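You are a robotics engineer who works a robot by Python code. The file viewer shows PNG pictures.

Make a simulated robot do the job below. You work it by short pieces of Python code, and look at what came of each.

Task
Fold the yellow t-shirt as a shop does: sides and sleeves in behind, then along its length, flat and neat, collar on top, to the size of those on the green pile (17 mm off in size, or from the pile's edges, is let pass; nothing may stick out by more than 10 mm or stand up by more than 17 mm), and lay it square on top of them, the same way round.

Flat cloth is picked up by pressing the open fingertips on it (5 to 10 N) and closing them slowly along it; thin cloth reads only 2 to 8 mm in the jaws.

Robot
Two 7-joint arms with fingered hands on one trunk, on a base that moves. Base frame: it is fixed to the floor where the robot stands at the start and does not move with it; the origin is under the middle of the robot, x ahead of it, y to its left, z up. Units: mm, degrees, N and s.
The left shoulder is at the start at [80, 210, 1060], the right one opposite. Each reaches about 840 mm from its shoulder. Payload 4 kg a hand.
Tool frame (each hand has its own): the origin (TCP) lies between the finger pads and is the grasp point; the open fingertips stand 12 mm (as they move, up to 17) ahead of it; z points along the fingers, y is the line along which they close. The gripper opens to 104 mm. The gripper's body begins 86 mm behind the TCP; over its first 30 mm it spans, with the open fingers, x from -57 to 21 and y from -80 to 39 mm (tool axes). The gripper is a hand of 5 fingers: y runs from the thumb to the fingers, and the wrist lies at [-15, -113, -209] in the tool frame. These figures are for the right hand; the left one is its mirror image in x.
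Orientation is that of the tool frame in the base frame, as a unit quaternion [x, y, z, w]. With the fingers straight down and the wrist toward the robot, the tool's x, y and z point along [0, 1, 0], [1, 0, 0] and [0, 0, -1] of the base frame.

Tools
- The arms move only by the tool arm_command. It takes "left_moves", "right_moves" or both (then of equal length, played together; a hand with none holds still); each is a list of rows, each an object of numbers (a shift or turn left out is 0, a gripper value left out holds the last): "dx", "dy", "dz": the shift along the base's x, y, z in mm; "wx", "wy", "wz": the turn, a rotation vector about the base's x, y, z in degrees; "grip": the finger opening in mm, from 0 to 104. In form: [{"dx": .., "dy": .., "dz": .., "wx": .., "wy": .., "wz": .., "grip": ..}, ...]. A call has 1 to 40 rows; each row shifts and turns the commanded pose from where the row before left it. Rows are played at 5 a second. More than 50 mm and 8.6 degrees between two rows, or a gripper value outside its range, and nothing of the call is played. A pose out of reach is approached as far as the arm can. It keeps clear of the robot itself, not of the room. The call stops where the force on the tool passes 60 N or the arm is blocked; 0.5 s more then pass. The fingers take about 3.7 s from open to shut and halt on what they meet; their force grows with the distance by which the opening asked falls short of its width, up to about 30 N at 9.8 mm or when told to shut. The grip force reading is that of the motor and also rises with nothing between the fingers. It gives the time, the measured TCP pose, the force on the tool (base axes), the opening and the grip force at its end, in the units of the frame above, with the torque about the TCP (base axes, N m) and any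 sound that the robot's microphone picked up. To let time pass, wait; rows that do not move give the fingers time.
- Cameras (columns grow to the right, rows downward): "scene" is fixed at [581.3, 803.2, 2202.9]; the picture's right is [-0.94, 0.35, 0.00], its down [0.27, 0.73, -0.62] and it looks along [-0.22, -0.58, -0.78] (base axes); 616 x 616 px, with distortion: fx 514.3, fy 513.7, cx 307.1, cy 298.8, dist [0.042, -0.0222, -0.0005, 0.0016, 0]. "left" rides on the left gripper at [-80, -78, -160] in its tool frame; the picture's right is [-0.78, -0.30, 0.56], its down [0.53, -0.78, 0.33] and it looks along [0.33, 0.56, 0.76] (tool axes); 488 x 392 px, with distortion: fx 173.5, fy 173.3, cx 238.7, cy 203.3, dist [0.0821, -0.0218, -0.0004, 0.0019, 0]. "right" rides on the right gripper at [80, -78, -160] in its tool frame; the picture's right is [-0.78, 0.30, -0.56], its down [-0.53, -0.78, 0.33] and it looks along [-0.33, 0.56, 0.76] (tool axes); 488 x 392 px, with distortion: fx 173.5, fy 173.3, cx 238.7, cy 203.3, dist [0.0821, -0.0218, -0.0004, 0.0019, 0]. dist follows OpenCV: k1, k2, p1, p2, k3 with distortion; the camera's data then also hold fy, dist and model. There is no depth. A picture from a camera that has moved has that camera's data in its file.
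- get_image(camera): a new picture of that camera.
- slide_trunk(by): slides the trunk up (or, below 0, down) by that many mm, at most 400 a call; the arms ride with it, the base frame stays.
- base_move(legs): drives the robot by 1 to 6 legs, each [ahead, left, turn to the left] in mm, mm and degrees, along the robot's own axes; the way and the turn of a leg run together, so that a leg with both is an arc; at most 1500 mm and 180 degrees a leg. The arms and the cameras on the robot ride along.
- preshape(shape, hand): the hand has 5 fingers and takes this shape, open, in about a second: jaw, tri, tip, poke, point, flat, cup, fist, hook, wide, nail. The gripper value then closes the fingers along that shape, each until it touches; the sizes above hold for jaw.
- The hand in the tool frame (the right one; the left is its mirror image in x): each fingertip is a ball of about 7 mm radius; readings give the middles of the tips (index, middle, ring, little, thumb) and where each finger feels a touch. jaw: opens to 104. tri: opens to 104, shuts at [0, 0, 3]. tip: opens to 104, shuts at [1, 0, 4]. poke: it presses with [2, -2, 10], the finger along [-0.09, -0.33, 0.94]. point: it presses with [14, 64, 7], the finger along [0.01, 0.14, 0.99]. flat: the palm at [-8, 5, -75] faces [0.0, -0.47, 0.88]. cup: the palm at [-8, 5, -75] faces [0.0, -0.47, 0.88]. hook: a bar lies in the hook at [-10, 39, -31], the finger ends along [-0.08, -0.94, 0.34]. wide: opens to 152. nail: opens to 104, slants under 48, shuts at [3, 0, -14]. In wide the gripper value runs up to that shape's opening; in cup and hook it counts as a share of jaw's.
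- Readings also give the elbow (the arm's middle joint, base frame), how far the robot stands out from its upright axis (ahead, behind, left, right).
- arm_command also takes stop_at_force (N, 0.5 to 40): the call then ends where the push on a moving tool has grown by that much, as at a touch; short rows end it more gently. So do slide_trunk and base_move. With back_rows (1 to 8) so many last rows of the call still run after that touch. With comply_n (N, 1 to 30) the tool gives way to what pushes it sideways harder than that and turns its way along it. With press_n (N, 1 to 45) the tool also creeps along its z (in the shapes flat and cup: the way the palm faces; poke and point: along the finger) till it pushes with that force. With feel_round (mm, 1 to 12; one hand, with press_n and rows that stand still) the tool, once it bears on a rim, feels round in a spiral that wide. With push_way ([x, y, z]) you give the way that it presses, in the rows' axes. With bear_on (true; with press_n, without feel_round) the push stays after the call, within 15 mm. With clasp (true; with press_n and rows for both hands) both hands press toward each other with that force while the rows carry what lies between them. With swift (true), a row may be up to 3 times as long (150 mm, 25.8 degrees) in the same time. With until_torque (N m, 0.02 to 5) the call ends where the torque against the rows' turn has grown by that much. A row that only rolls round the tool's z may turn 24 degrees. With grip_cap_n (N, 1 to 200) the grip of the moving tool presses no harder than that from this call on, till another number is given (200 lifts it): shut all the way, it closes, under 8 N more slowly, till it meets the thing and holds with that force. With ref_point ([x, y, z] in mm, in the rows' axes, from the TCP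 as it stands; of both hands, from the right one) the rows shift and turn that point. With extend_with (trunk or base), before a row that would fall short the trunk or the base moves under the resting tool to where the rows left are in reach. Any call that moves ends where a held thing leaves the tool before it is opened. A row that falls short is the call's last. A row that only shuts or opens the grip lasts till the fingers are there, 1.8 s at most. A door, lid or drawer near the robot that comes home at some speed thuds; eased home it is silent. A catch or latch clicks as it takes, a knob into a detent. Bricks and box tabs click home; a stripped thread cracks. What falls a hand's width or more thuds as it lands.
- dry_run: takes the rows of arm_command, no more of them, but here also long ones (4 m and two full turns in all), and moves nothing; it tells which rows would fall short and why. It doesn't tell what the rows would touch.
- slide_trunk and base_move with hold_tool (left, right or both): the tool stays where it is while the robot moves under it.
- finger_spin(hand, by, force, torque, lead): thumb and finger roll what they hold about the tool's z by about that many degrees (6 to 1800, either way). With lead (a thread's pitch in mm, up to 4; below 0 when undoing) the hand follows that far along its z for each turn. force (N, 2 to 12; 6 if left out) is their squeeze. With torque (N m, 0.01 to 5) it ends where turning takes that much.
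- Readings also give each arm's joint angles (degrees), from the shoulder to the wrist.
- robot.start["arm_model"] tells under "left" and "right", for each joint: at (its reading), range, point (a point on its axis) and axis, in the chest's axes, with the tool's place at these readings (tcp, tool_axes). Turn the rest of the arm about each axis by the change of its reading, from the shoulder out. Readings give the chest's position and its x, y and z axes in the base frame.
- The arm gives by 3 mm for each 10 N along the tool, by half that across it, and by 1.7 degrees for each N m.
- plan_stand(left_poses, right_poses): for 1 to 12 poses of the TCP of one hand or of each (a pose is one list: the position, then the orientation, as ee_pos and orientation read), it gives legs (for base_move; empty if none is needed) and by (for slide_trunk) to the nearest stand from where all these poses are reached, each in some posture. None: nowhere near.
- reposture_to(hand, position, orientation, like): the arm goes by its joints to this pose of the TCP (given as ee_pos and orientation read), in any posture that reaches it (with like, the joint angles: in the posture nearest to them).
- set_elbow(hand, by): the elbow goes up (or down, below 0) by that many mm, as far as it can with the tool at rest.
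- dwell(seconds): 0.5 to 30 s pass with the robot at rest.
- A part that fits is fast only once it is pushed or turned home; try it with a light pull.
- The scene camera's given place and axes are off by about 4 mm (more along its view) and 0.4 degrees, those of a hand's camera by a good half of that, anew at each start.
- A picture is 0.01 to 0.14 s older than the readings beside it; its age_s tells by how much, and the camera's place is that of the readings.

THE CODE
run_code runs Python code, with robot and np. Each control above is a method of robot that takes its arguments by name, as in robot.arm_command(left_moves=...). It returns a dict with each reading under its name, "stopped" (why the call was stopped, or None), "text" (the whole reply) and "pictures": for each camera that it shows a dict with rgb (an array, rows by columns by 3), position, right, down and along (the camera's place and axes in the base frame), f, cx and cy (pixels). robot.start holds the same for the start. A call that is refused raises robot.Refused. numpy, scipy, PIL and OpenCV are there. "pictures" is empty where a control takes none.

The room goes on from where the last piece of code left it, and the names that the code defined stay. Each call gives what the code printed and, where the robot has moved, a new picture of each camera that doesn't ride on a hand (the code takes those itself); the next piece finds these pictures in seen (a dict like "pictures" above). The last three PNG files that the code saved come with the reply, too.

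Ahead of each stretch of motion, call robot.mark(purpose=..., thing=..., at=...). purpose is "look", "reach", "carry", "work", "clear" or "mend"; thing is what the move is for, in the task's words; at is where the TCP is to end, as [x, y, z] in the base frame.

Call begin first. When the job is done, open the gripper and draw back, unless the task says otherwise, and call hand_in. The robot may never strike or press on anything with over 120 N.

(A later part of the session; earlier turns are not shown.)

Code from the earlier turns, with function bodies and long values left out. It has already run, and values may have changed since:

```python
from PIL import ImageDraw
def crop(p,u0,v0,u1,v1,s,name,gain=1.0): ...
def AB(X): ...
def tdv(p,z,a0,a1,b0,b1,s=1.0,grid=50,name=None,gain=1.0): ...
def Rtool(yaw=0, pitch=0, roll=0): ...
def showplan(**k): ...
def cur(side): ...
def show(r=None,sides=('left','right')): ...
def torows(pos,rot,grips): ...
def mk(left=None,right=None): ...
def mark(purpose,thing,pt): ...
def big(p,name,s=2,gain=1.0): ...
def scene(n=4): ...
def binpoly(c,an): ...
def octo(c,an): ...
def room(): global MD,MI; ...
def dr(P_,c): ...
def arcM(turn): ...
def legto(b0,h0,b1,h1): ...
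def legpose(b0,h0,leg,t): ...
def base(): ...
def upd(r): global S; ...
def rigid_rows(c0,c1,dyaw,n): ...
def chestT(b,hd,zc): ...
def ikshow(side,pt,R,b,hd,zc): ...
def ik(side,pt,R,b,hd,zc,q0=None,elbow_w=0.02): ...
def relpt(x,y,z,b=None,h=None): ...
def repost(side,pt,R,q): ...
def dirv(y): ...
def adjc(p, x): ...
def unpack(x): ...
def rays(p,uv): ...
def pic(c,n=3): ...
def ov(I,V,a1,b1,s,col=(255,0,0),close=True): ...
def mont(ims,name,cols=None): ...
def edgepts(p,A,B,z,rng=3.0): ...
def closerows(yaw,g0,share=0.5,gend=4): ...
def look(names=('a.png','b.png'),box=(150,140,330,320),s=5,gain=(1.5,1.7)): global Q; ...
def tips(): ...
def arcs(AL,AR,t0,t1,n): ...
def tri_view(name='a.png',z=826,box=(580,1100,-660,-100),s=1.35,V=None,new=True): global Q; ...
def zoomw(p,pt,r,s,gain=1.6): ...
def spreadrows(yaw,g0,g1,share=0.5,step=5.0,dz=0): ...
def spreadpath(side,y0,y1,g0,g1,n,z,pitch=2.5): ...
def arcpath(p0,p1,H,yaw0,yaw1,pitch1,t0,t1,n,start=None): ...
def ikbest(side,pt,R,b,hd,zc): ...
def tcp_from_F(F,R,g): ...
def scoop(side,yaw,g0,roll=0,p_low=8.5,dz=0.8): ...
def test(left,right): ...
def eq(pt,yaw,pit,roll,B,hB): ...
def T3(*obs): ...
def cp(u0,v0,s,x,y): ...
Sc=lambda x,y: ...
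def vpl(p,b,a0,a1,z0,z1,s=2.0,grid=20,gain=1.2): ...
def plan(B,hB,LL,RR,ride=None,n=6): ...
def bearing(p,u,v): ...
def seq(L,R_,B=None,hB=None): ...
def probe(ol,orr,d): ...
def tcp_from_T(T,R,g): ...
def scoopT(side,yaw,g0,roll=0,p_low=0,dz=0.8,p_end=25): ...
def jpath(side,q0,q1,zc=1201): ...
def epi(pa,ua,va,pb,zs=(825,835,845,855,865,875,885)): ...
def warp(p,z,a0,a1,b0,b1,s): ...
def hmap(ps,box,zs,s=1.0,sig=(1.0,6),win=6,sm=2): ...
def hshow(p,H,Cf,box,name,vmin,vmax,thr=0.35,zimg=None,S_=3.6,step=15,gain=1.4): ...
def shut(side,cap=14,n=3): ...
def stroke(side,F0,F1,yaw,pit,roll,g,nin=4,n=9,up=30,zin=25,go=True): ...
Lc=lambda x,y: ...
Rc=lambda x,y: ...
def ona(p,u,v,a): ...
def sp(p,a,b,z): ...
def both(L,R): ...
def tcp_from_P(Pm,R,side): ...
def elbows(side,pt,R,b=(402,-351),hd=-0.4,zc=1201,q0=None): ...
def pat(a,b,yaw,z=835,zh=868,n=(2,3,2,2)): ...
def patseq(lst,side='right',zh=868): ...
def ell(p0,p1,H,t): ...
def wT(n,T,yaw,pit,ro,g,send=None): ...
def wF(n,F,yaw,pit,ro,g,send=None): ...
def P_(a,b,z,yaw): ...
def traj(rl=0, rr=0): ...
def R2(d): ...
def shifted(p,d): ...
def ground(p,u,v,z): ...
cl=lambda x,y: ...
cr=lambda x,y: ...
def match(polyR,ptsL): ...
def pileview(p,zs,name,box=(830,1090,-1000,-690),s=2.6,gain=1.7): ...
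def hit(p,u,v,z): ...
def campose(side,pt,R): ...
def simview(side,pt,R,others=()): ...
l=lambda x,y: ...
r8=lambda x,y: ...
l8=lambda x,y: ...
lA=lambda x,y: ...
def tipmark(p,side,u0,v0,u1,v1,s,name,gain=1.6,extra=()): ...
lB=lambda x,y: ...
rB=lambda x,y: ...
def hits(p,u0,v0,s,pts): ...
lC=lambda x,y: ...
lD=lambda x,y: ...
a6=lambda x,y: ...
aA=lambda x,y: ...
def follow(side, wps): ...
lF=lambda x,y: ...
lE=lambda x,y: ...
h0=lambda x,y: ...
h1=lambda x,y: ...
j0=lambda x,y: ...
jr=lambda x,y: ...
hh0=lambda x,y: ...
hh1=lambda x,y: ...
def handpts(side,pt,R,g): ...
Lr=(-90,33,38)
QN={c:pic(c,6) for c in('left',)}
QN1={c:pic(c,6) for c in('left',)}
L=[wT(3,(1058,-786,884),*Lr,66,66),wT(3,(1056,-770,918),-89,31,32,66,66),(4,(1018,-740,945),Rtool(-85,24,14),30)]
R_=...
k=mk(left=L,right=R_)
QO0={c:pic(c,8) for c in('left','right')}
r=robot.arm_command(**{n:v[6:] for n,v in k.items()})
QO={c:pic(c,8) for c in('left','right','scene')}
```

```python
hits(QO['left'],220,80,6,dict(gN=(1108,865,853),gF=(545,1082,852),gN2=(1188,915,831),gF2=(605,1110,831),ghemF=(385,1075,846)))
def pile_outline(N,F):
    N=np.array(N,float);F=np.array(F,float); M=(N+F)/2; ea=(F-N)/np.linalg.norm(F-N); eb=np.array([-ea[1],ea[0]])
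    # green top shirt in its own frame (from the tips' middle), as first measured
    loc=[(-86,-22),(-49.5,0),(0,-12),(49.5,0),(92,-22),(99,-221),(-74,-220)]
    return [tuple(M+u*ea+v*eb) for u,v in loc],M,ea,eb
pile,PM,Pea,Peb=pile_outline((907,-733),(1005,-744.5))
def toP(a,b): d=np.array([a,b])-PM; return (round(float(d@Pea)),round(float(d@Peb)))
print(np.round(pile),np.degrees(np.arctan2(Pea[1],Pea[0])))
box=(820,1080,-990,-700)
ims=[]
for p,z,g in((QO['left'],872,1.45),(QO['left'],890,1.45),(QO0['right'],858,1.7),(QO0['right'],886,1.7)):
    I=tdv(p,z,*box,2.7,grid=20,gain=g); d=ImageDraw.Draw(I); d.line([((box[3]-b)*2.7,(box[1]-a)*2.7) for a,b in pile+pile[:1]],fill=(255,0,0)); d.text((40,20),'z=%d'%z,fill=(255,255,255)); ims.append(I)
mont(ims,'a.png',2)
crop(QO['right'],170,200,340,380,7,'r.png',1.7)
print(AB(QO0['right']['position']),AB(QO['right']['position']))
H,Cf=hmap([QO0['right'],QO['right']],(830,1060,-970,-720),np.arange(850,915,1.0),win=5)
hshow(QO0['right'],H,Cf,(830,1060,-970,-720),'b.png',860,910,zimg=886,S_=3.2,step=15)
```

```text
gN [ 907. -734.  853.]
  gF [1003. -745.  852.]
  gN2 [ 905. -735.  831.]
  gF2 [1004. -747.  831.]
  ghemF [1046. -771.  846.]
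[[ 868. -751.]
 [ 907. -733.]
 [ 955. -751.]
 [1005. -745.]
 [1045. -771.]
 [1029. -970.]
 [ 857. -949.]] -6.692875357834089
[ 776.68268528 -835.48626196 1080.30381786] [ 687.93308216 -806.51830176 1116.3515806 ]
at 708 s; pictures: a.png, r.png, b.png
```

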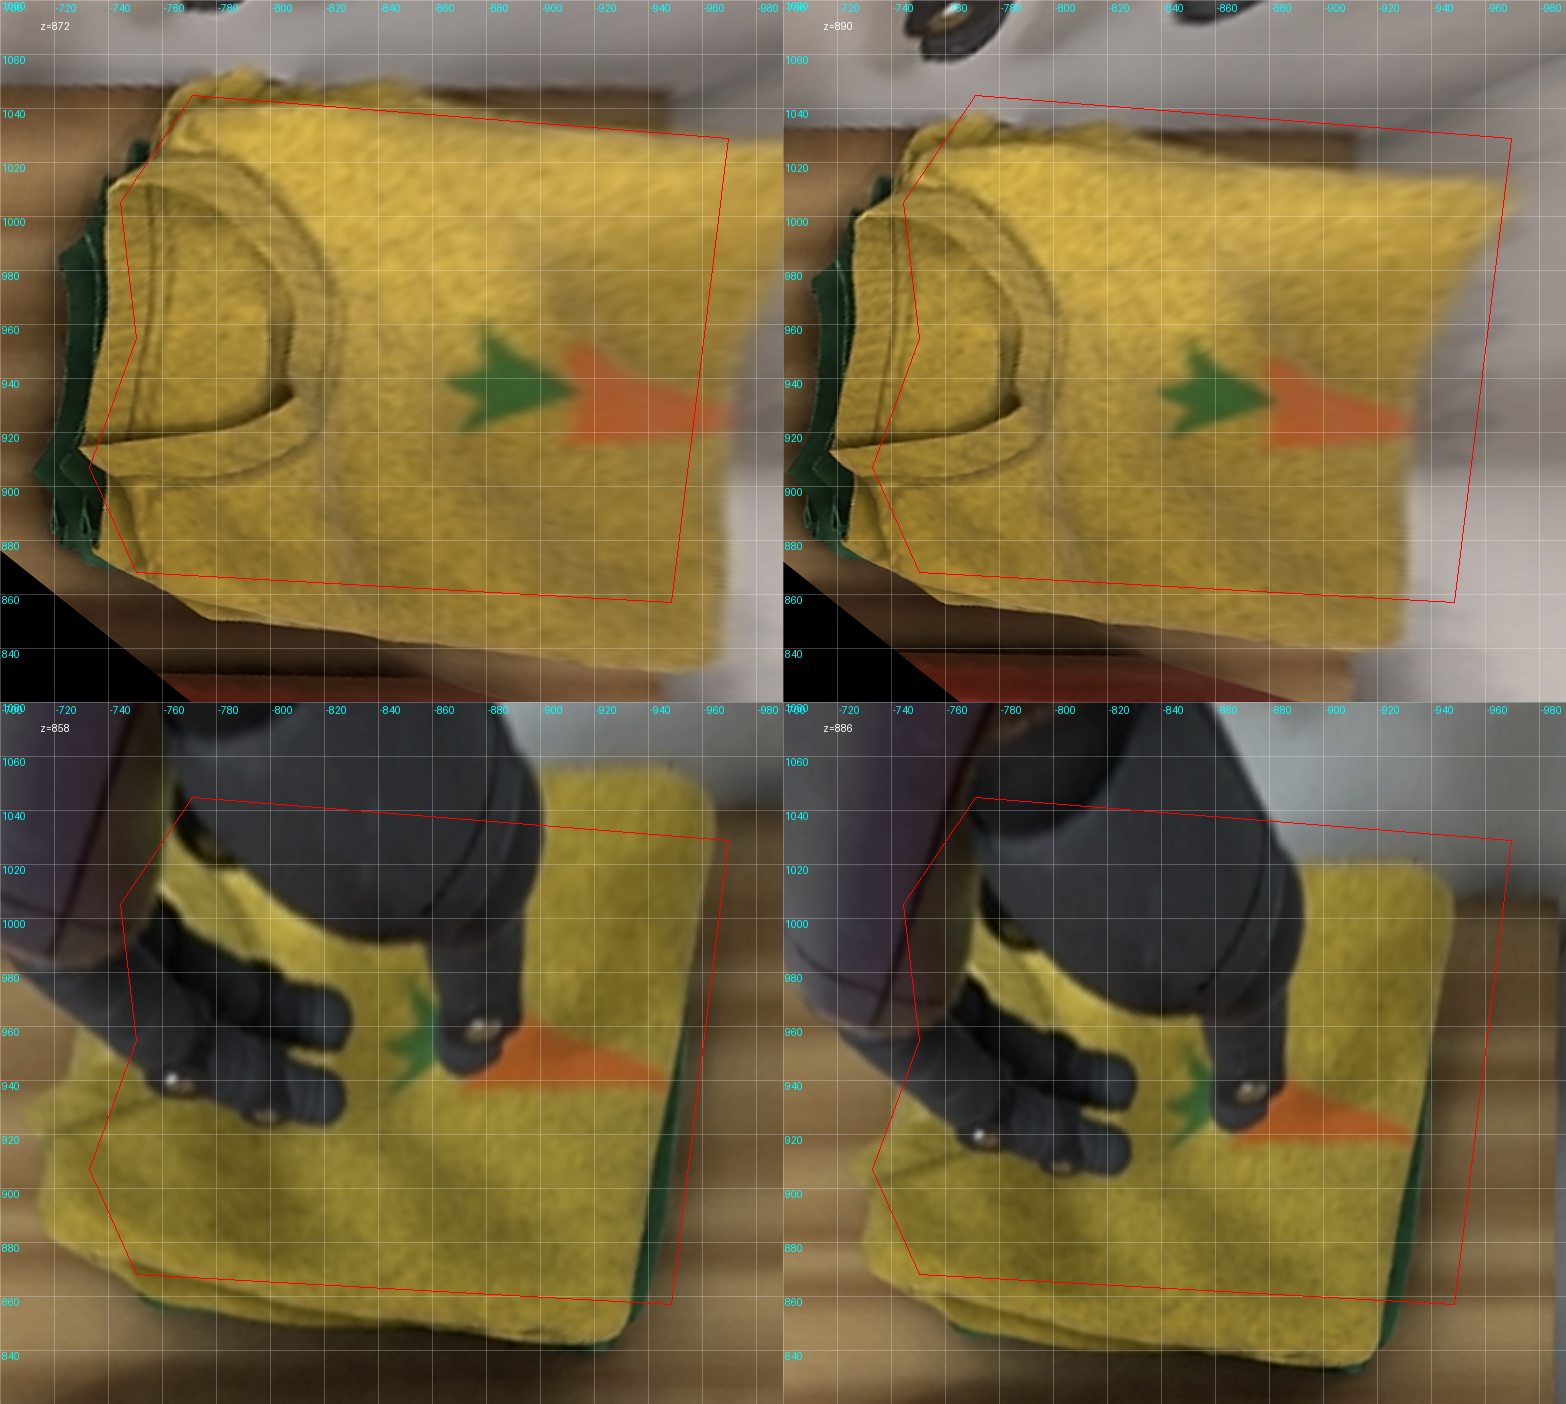

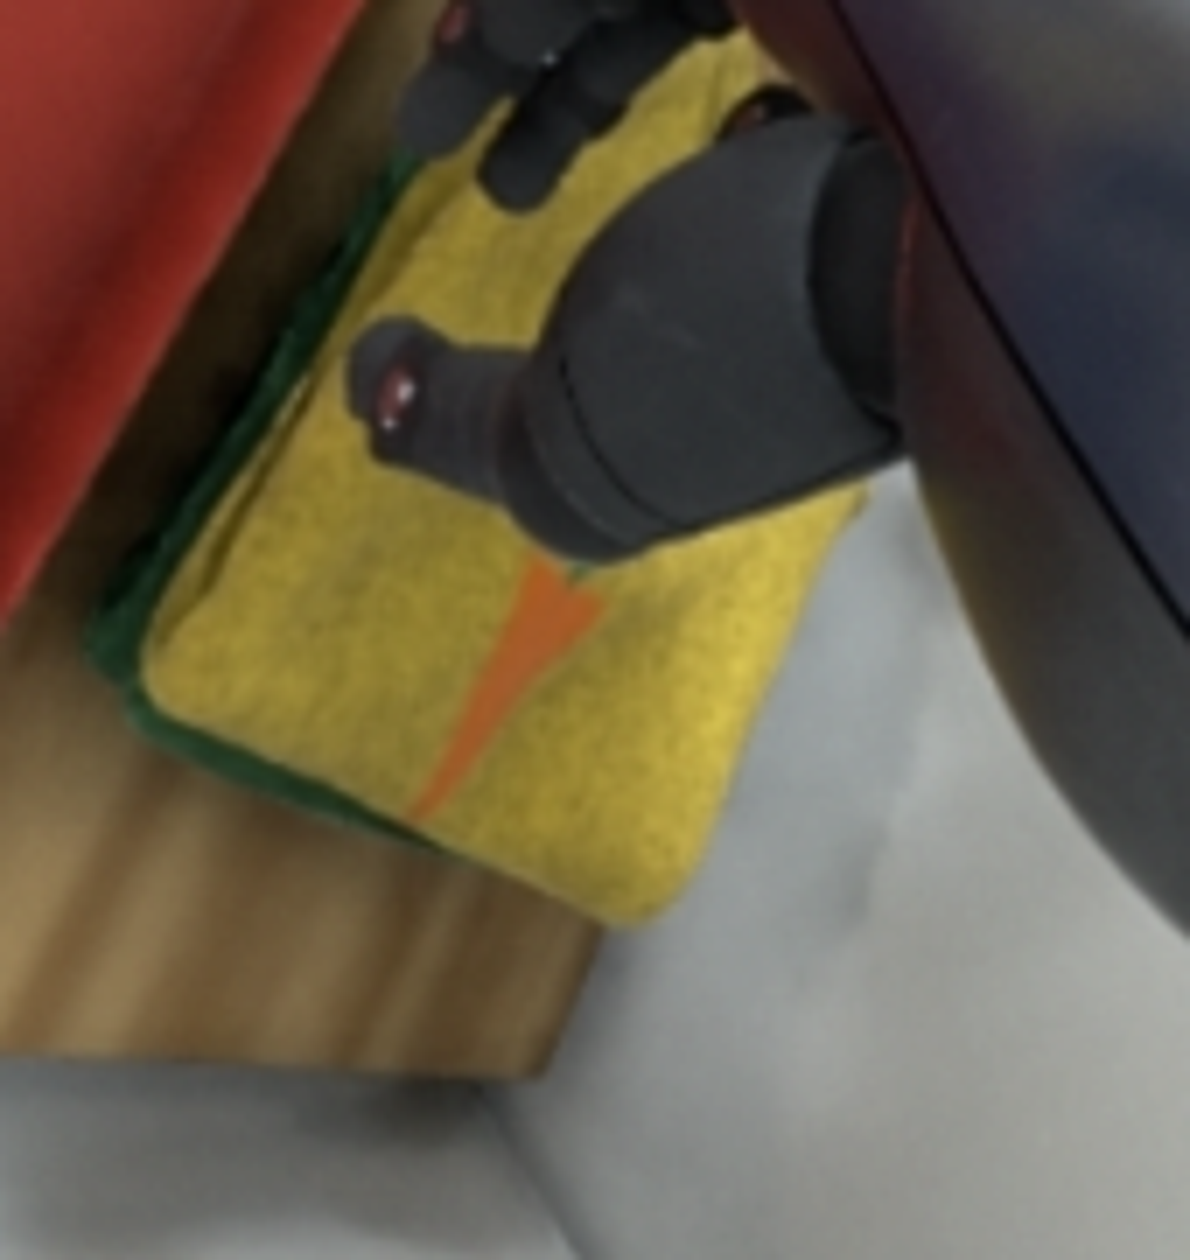

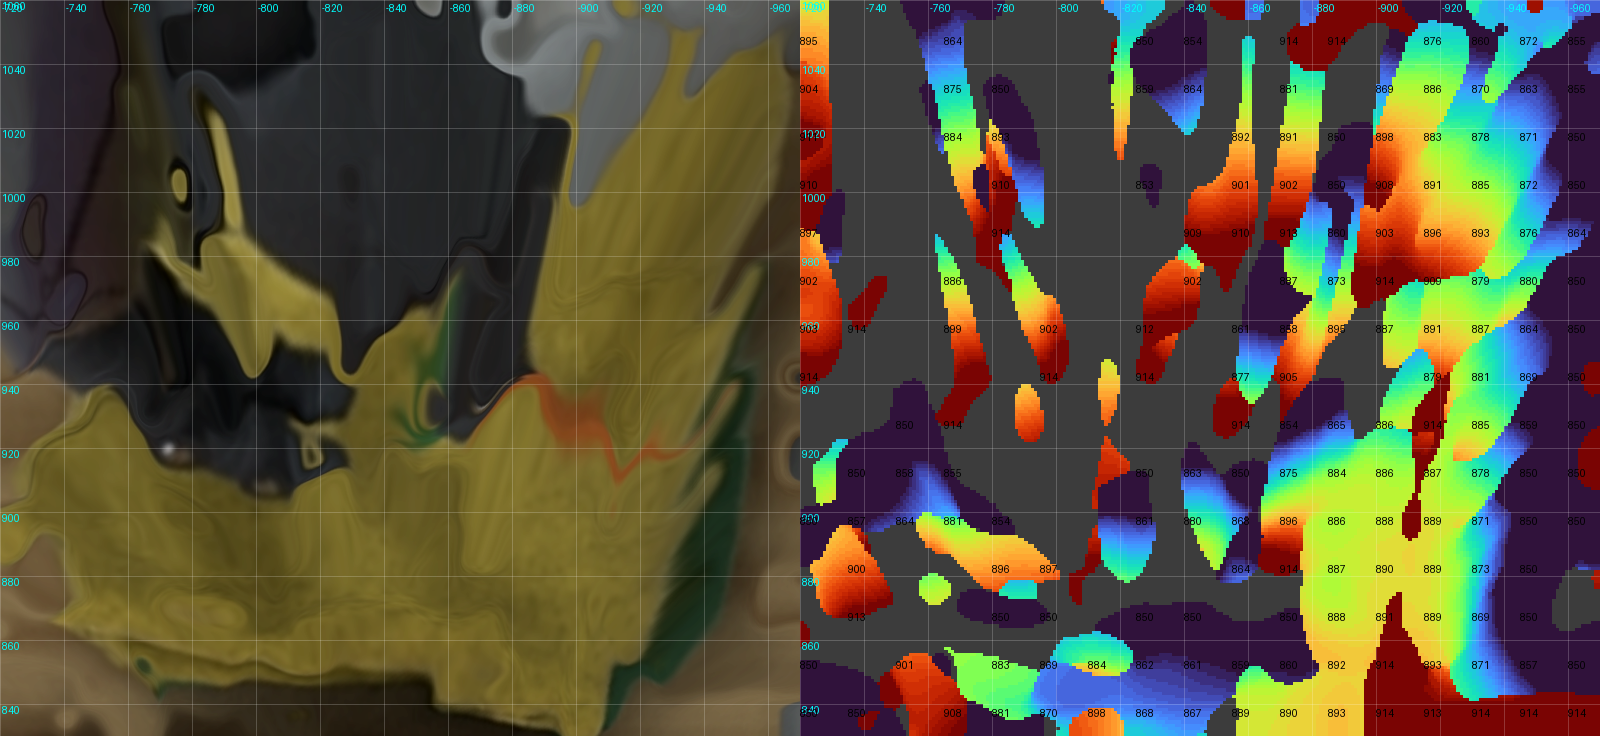

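```python
import inspect
QP={c:pic(c) for c in ['scene','left','right']}
from PIL import Image
for c in QP:
    im=Image.fromarray(np.clip(QP[c]['rgb'].astype(float)*1.3,0,255).astype(np.uint8)); im=im.resize((im.width*2,im.height*2),Image.LANCZOS); im.save(f'v_{c}.png')
```

```text
at 708 s; pictures: v_scene.png, v_left.png, v_right.png
```

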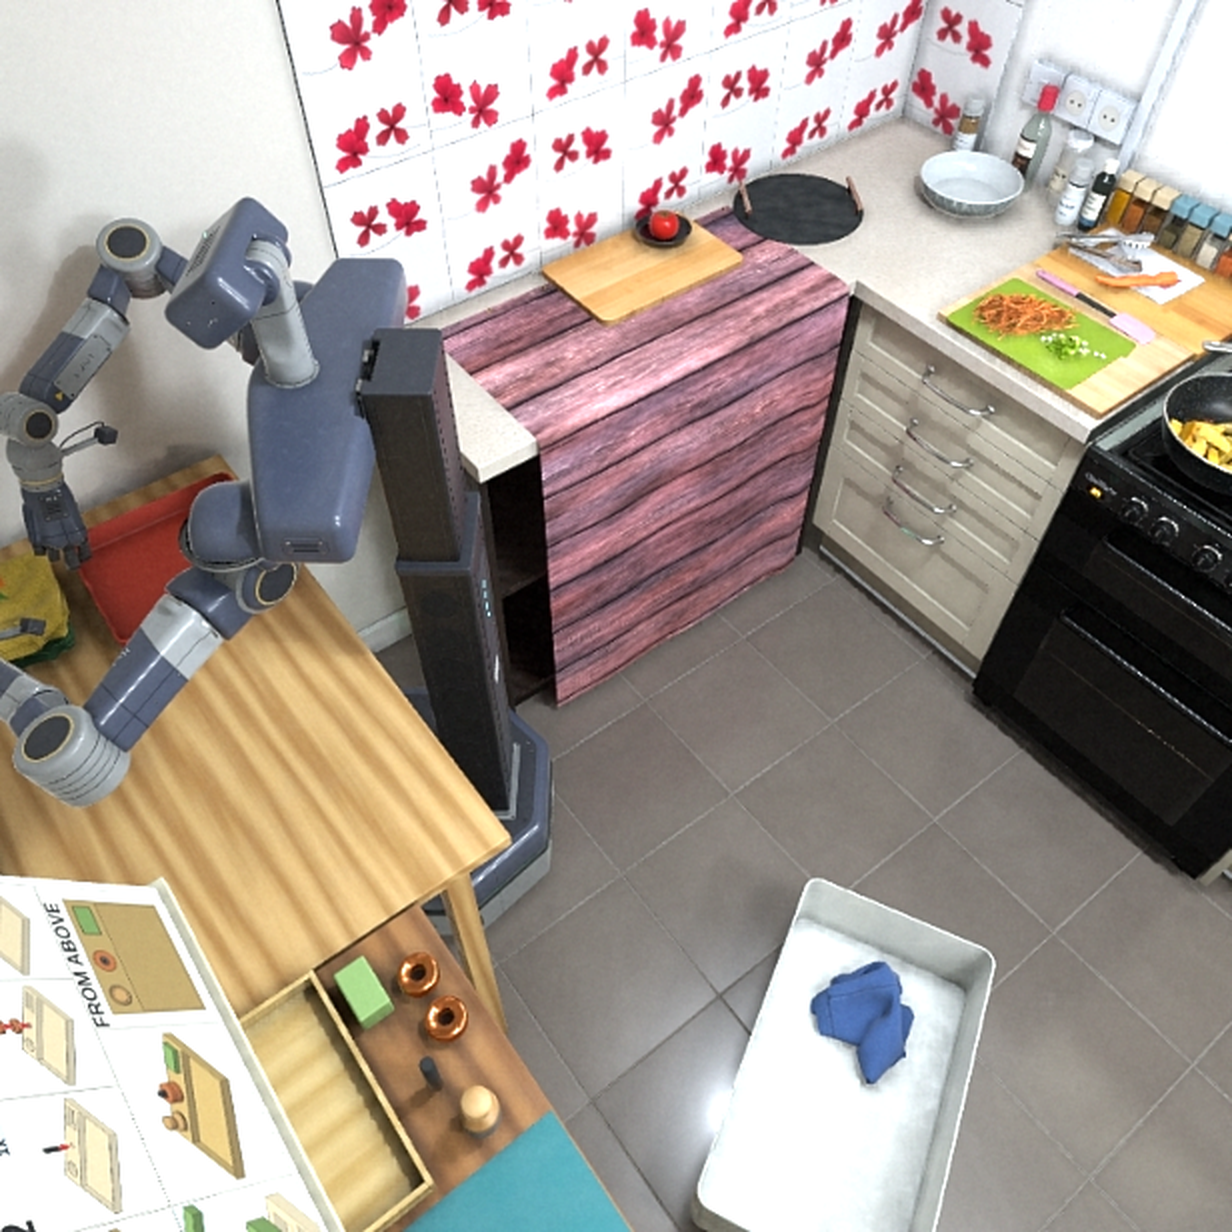

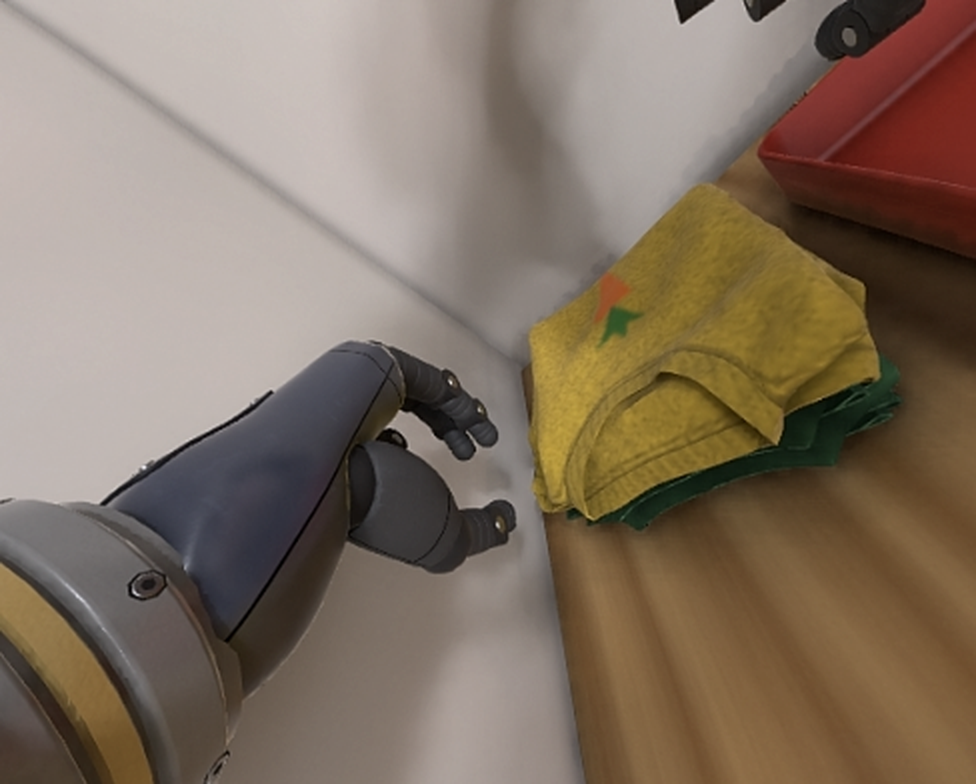

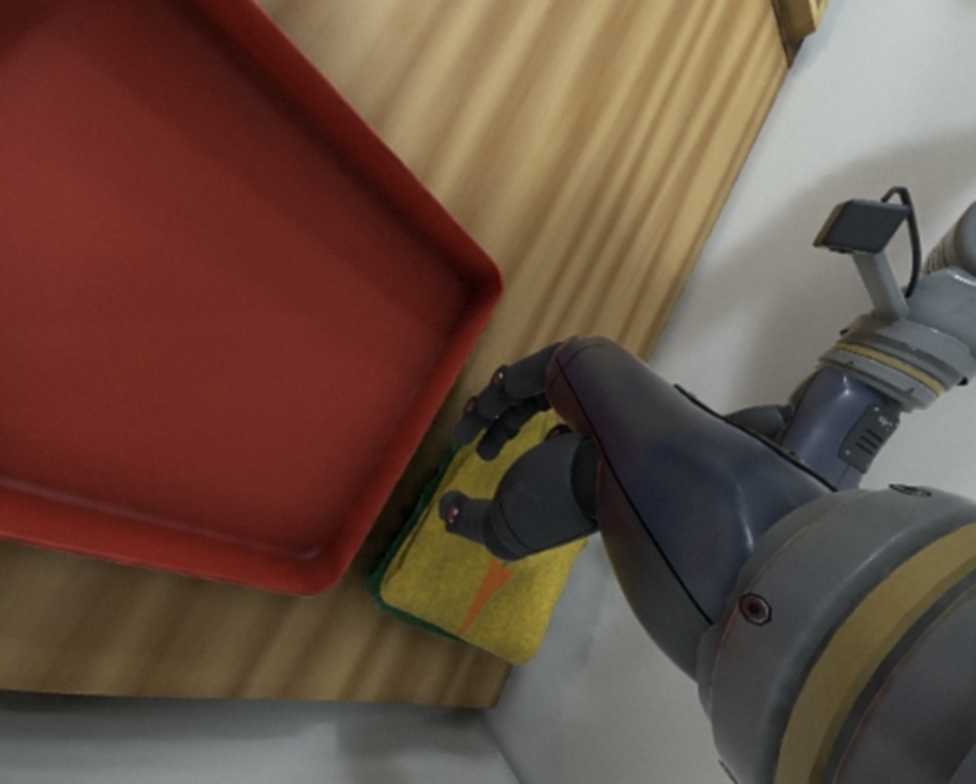

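```python
crop(QP['left'],250,70,470,280,5,'v_left.png',1.7)
crop(QP['right'],165,190,315,345,7,'v_right.png',1.9)
crop(QP['scene'],0,250,80,350,10,'v_scene.png',1.3)
```

```text
at 708 s; pictures: v_left.png, v_right.png, v_scene.png
```

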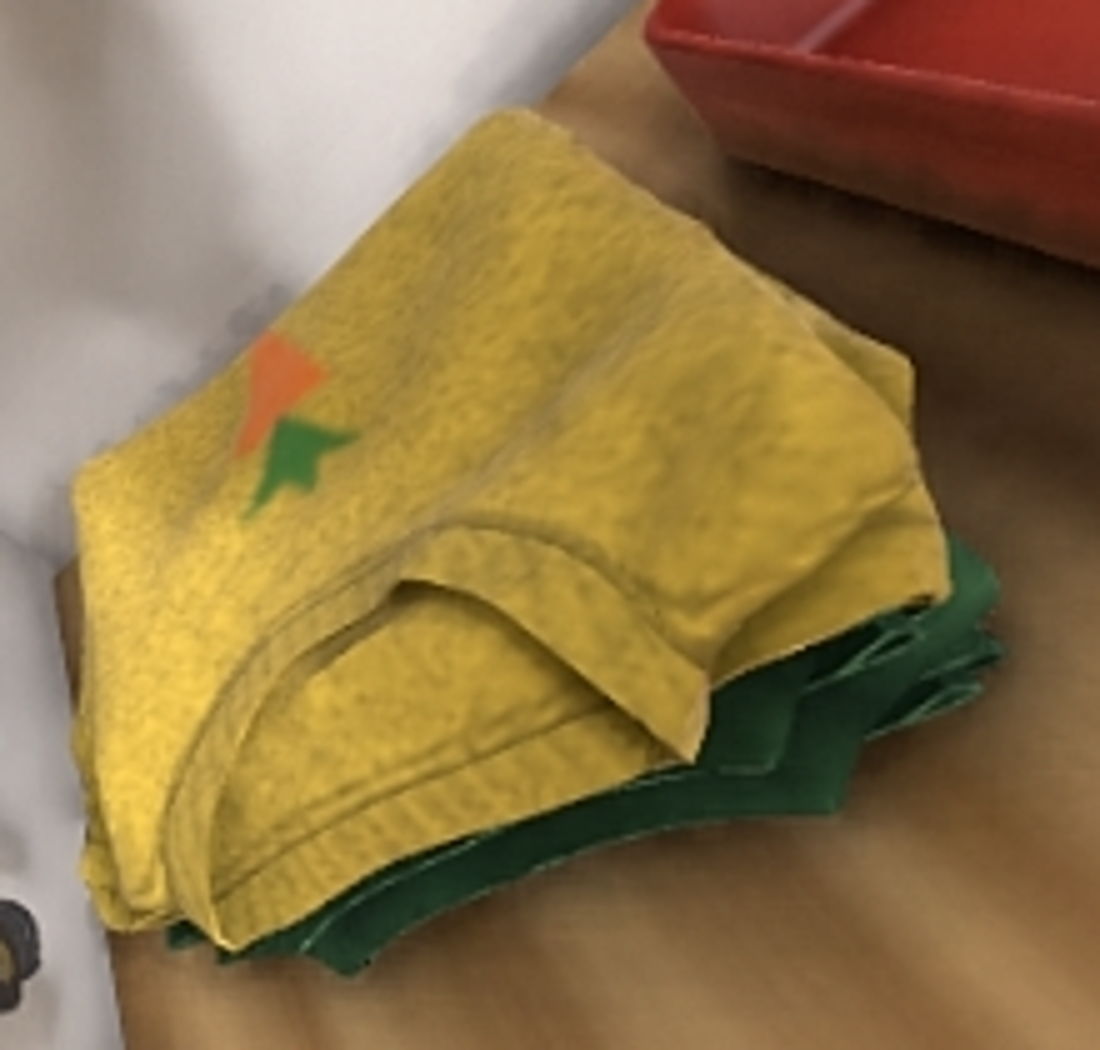

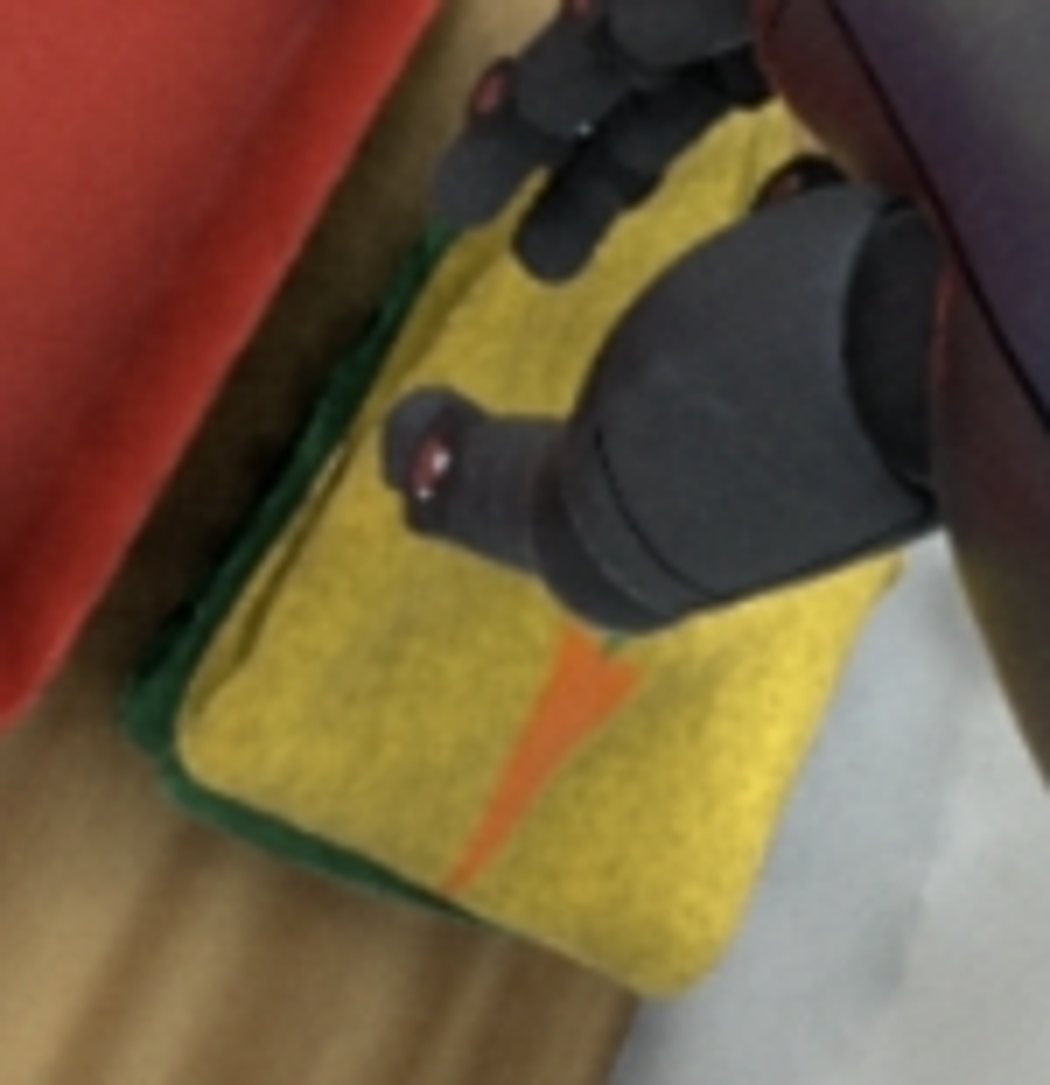

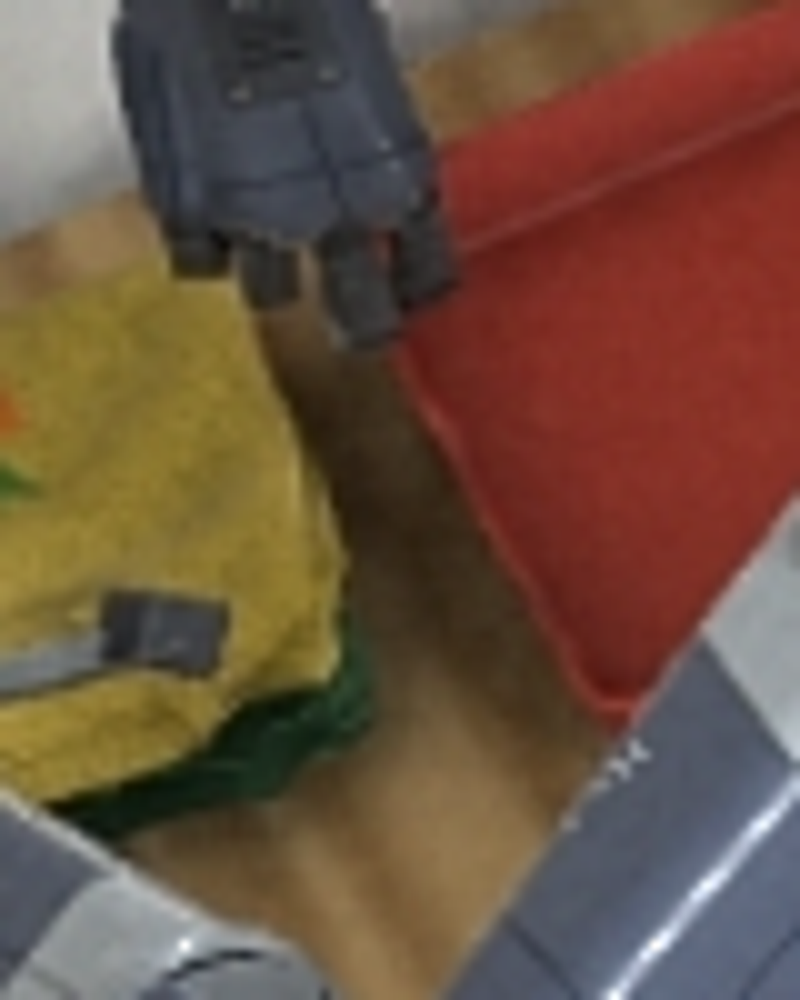

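```python
for c in ['left','right']: print(c,AB(QP[c]['position']).round())
p=QP['right']
print('green'); 
for z in (832,852):
    hits(p,165,190,7,{'g_corner':(122,712,z),'g1':(170,803,z),'g2':(250,845,z),'g3':(350,888,z),'g4':(465,922,z),'gs1':(185,600,z),'gs2':(300,430,z),'gs3':(430,228,z)})
print('yellow')
for z in (872,882):
    hits(p,165,190,7,{'y_corner':(175,745,z),'y1':(195,778,z),'y2':(270,806,z),'y3':(370,850,z),'y4':(450,893,z),'y5':(560,950,z),'y6':(640,992,z),'y7':(690,985,z),'y8':(770,830,z),'y9':(850,670,z),'ys1':(235,590,z),'ys2':(330,460,z),'ys3':(445,250,z)})
pileview(p,[852,876],'v_right.png',box=(800,1080,-990,-700))
```

```text
left [ 903. -618. 1039.]
right [ 688. -807. 1116.]
green
  g_corner [ 848. -934.  832.]
  g1 [ 872. -952.  832.]
  g2 [ 900. -959.  832.]
  g3 [ 937. -965.  832.]
  g4 [ 982. -969.  832.]
  gs1 [ 848. -906.  832.]
  gs2 [ 855. -859.  832.]
  gs3 [ 861. -797.  832.]
  g_corner [ 836. -925.  852.]
  g1 [ 859. -942.  852.]
  g2 [ 885. -948.  852.]
  g3 [ 920. -954.  852.]
  g4 [ 962. -958.  852.]
  gs1 [ 837. -899.  852.]
  gs2 [ 843. -855.  852.]
  gs3 [ 849. -798.  852.]
yellow
  y_corner [ 840. -920.  872.]
  y1 [ 849. -926.  872.]
  y2 [ 870. -929.  872.]
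  y3 [ 903. -934.  872.]
  y4 [ 932. -940.  872.]
  y5 [ 977. -949.  872.]
  y6 [1014. -956.  872.]
  y7 [1033. -952.  872.]
  y8 [1040. -907.  872.]
  y9 [1047. -856.  872.]
  ys1 [ 836. -887.  872.]
  ys2 [ 842. -855.  872.]
  ys3 [ 844. -802.  872.]
  y_corner [ 834. -916.  882.]
  y1 [ 842. -921.  882.]
  y2 [ 863. -924.  882.]
  y3 [ 894. -929.  882.]
  y4 [ 922. -935.  882.]
  y5 [ 966. -943.  882.]
  y6 [1001. -950.  882.]
  y7 [1019. -946.  882.]
  y8 [1026. -903.  882.]
  y9 [1032. -854.  882.]
  ys1 [ 830. -884.  882.]
  ys2 [ 836. -853.  882.]
  ys3 [ 837. -802.  882.]
at 708 s; pictures: v_right.png
```

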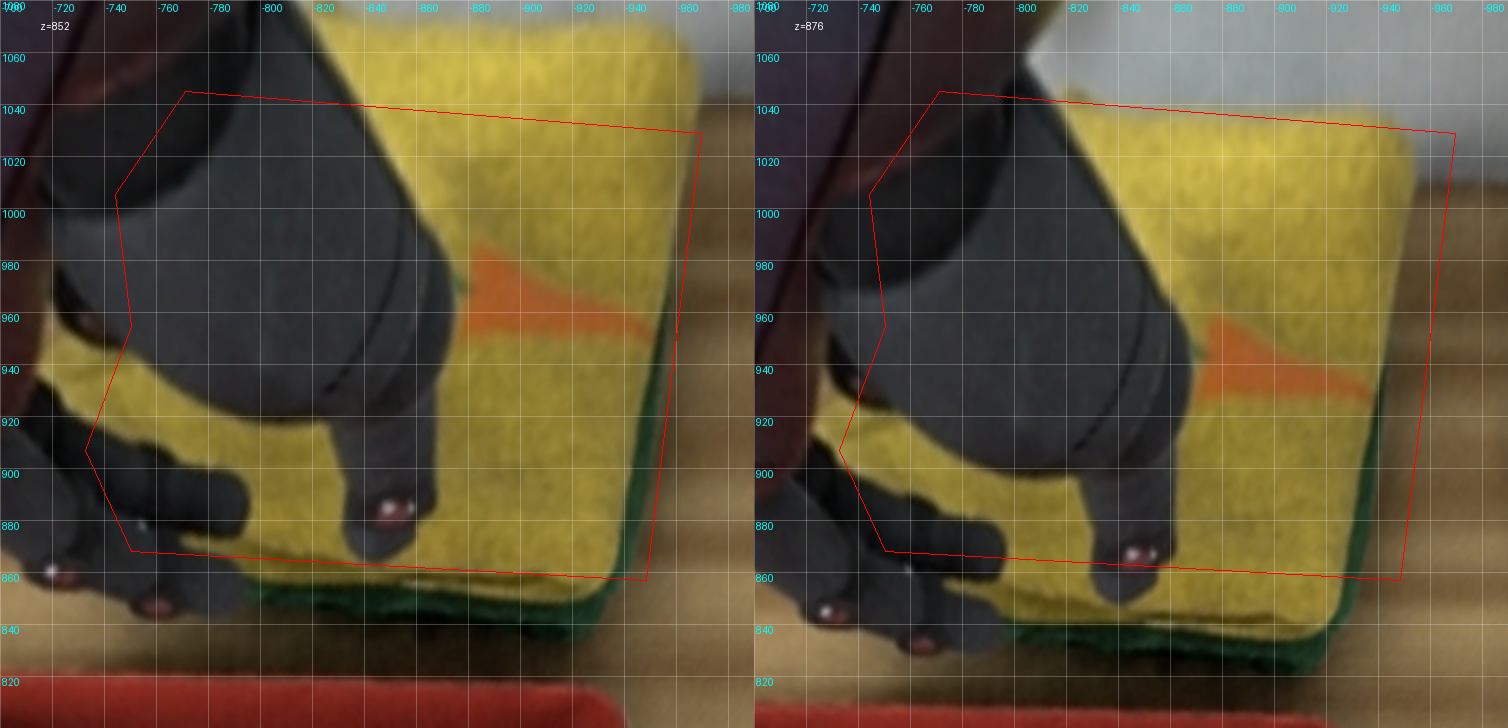

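```python
L_=QP['left']; Sc=QP['scene']; Rr=QP['right']
def ob(p,u0,v0,s,x,y): return (p,*cp(u0,v0,s,x,y))
for nm,(x,y) in {'bulge':(910,358),'bulge2':(915,430),'sh':(920,485),'hem':(947,595),'gsh':(1000,585),'gsh2':(1005,650),'gsh3':(982,690),'gtop':(950,533),'ctip':(695,762),'gtip':(772,770),'gtip2':(838,812)}.items():
    print(nm,[tuple(hit(L_,*cp(250,70,5,x,y),z).round()) for z in (830,845,860,870,880,890)])
pileview(L_,[850,868,878,890],'v_left.png',box=(820,1070,-970,-700))
pileview(Sc,[850,868,878,890],'v_scene.png',box=(800,960,-970,-700),gain=1.3)
```

```text
bulge [(np.float64(837.0), np.float64(-818.0), np.float64(830.0)), (np.float64(842.0), np.float64(-803.0), np.float64(845.0)), (np.float64(847.0), np.float64(-789.0), np.float64(860.0)), (np.float64(850.0), np.float64(-779.0), np.float64(870.0)), (np.float64(853.0), np.float64(-770.0), np.float64(880.0)), (np.float64(856.0), np.float64(-760.0), np.float64(890.0))]
bulge2 [(np.float64(848.0), np.float64(-801.0), np.float64(830.0)), (np.float64(852.0), np.float64(-788.0), np.float64(845.0)), (np.float64(856.0), np.float64(-774.0), np.float64(860.0)), (np.float64(859.0), np.float64(-766.0), np.float64(870.0)), (np.float64(861.0), np.float64(-757.0), np.float64(880.0)), (np.float64(864.0), np.float64(-748.0), np.float64(890.0))]
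sh [(np.float64(856.0), np.float64(-788.0), np.float64(830.0)), (np.float64(859.0), np.float64(-776.0), np.float64(845.0)), (np.float64(863.0), np.float64(-764.0), np.float64(860.0)), (np.float64(865.0), np.float64(-756.0), np.float64(870.0)), (np.float64(867.0), np.float64(-748.0), np.float64(880.0)), (np.float64(869.0), np.float64(-739.0), np.float64(890.0))]
hem [(np.float64(869.0), np.float64(-764.0), np.float64(830.0)), (np.float64(871.0), np.float64(-754.0), np.float64(845.0)), (np.float64(874.0), np.float64(-743.0), np.float64(860.0)), (np.float64(875.0), np.float64(-736.0), np.float64(870.0)), (np.float64(877.0), np.float64(-729.0), np.float64(880.0)), (np.float64(878.0), np.float64(-722.0), np.float64(890.0))]
gsh [(np.float64(863.0), np.float64(-761.0), np.float64(830.0)), (np.float64(866.0), np.float64(-750.0), np.float64(845.0)), (np.float64(869.0), np.float64(-740.0), np.float64(860.0)), (np.float64(871.0), np.float64(-733.0), np.float64(870.0)), (np.float64(873.0), np.float64(-727.0), np.float64(880.0)), (np.float64(875.0), np.float64(-720.0), np.float64(890.0))]
gsh2 [(np.float64(871.0), np.float64(-749.0), np.float64(830.0)), (np.float64(873.0), np.float64(-740.0), np.float64(845.0)), (np.float64(876.0), np.float64(-730.0), np.float64(860.0)), (np.float64(877.0), np.float64(-724.0), np.float64(870.0)), (np.float64(878.0), np.float64(-718.0), np.float64(880.0)), (np.float64(880.0), np.float64(-712.0), np.float64(890.0))]
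gsh3 [(np.float64(878.0), np.float64(-745.0), np.float64(830.0)), (np.float64(879.0), np.float64(-736.0), np.float64(845.0)), (np.float64(881.0), np.float64(-726.0), np.float64(860.0)), (np.float64(882.0), np.float64(-720.0), np.float64(870.0)), (np.float64(884.0), np.float64(-714.0), np.float64(880.0)), (np.float64(885.0), np.float64(-708.0), np.float64(890.0))]
gtop [(np.float64(860.0), np.float64(-775.0), np.float64(830.0)), (np.float64(863.0), np.float64(-764.0), np.float64(845.0)), (np.float64(866.0), np.float64(-753.0), np.float64(860.0)), (np.float64(868.0), np.float64(-745.0), np.float64(870.0)), (np.float64(870.0), np.float64(-738.0), np.float64(880.0)), (np.float64(872.0), np.float64(-730.0), np.float64(890.0))]
ctip [(np.float64(916.0), np.float64(-757.0), np.float64(830.0)), (np.float64(916.0), np.float64(-747.0), np.float64(845.0)), (np.float64(914.0), np.float64(-737.0), np.float64(860.0)), (np.float64(914.0), np.float64(-730.0), np.float64(870.0)), (np.float64(913.0), np.float64(-724.0), np.float64(880.0)), (np.float64(913.0), np.float64(-717.0), np.float64(890.0))]
gtip [(np.float64(908.0), np.float64(-748.0), np.float64(830.0)), (np.float64(908.0), np.float64(-739.0), np.float64(845.0)), (np.float64(907.0), np.float64(-729.0), np.float64(860.0)), (np.float64(907.0), np.float64(-723.0), np.float64(870.0)), (np.float64(907.0), np.float64(-717.0), np.float64(880.0)), (np.float64(906.0), np.float64(-711.0), np.float64(890.0))]
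gtip2 [(np.float64(906.0), np.float64(-736.0), np.float64(830.0)), (np.float64(905.0), np.float64(-727.0), np.float64(845.0)), (np.float64(905.0), np.float64(-719.0), np.float64(860.0)), (np.float64(905.0), np.float64(-713.0), np.float64(870.0)), (np.float64(905.0), np.float64(-707.0), np.float64(880.0)), (np.float64(905.0), np.float64(-702.0), np.float64(890.0))]
at 708 s; pictures: v_left.png, v_scene.png
```

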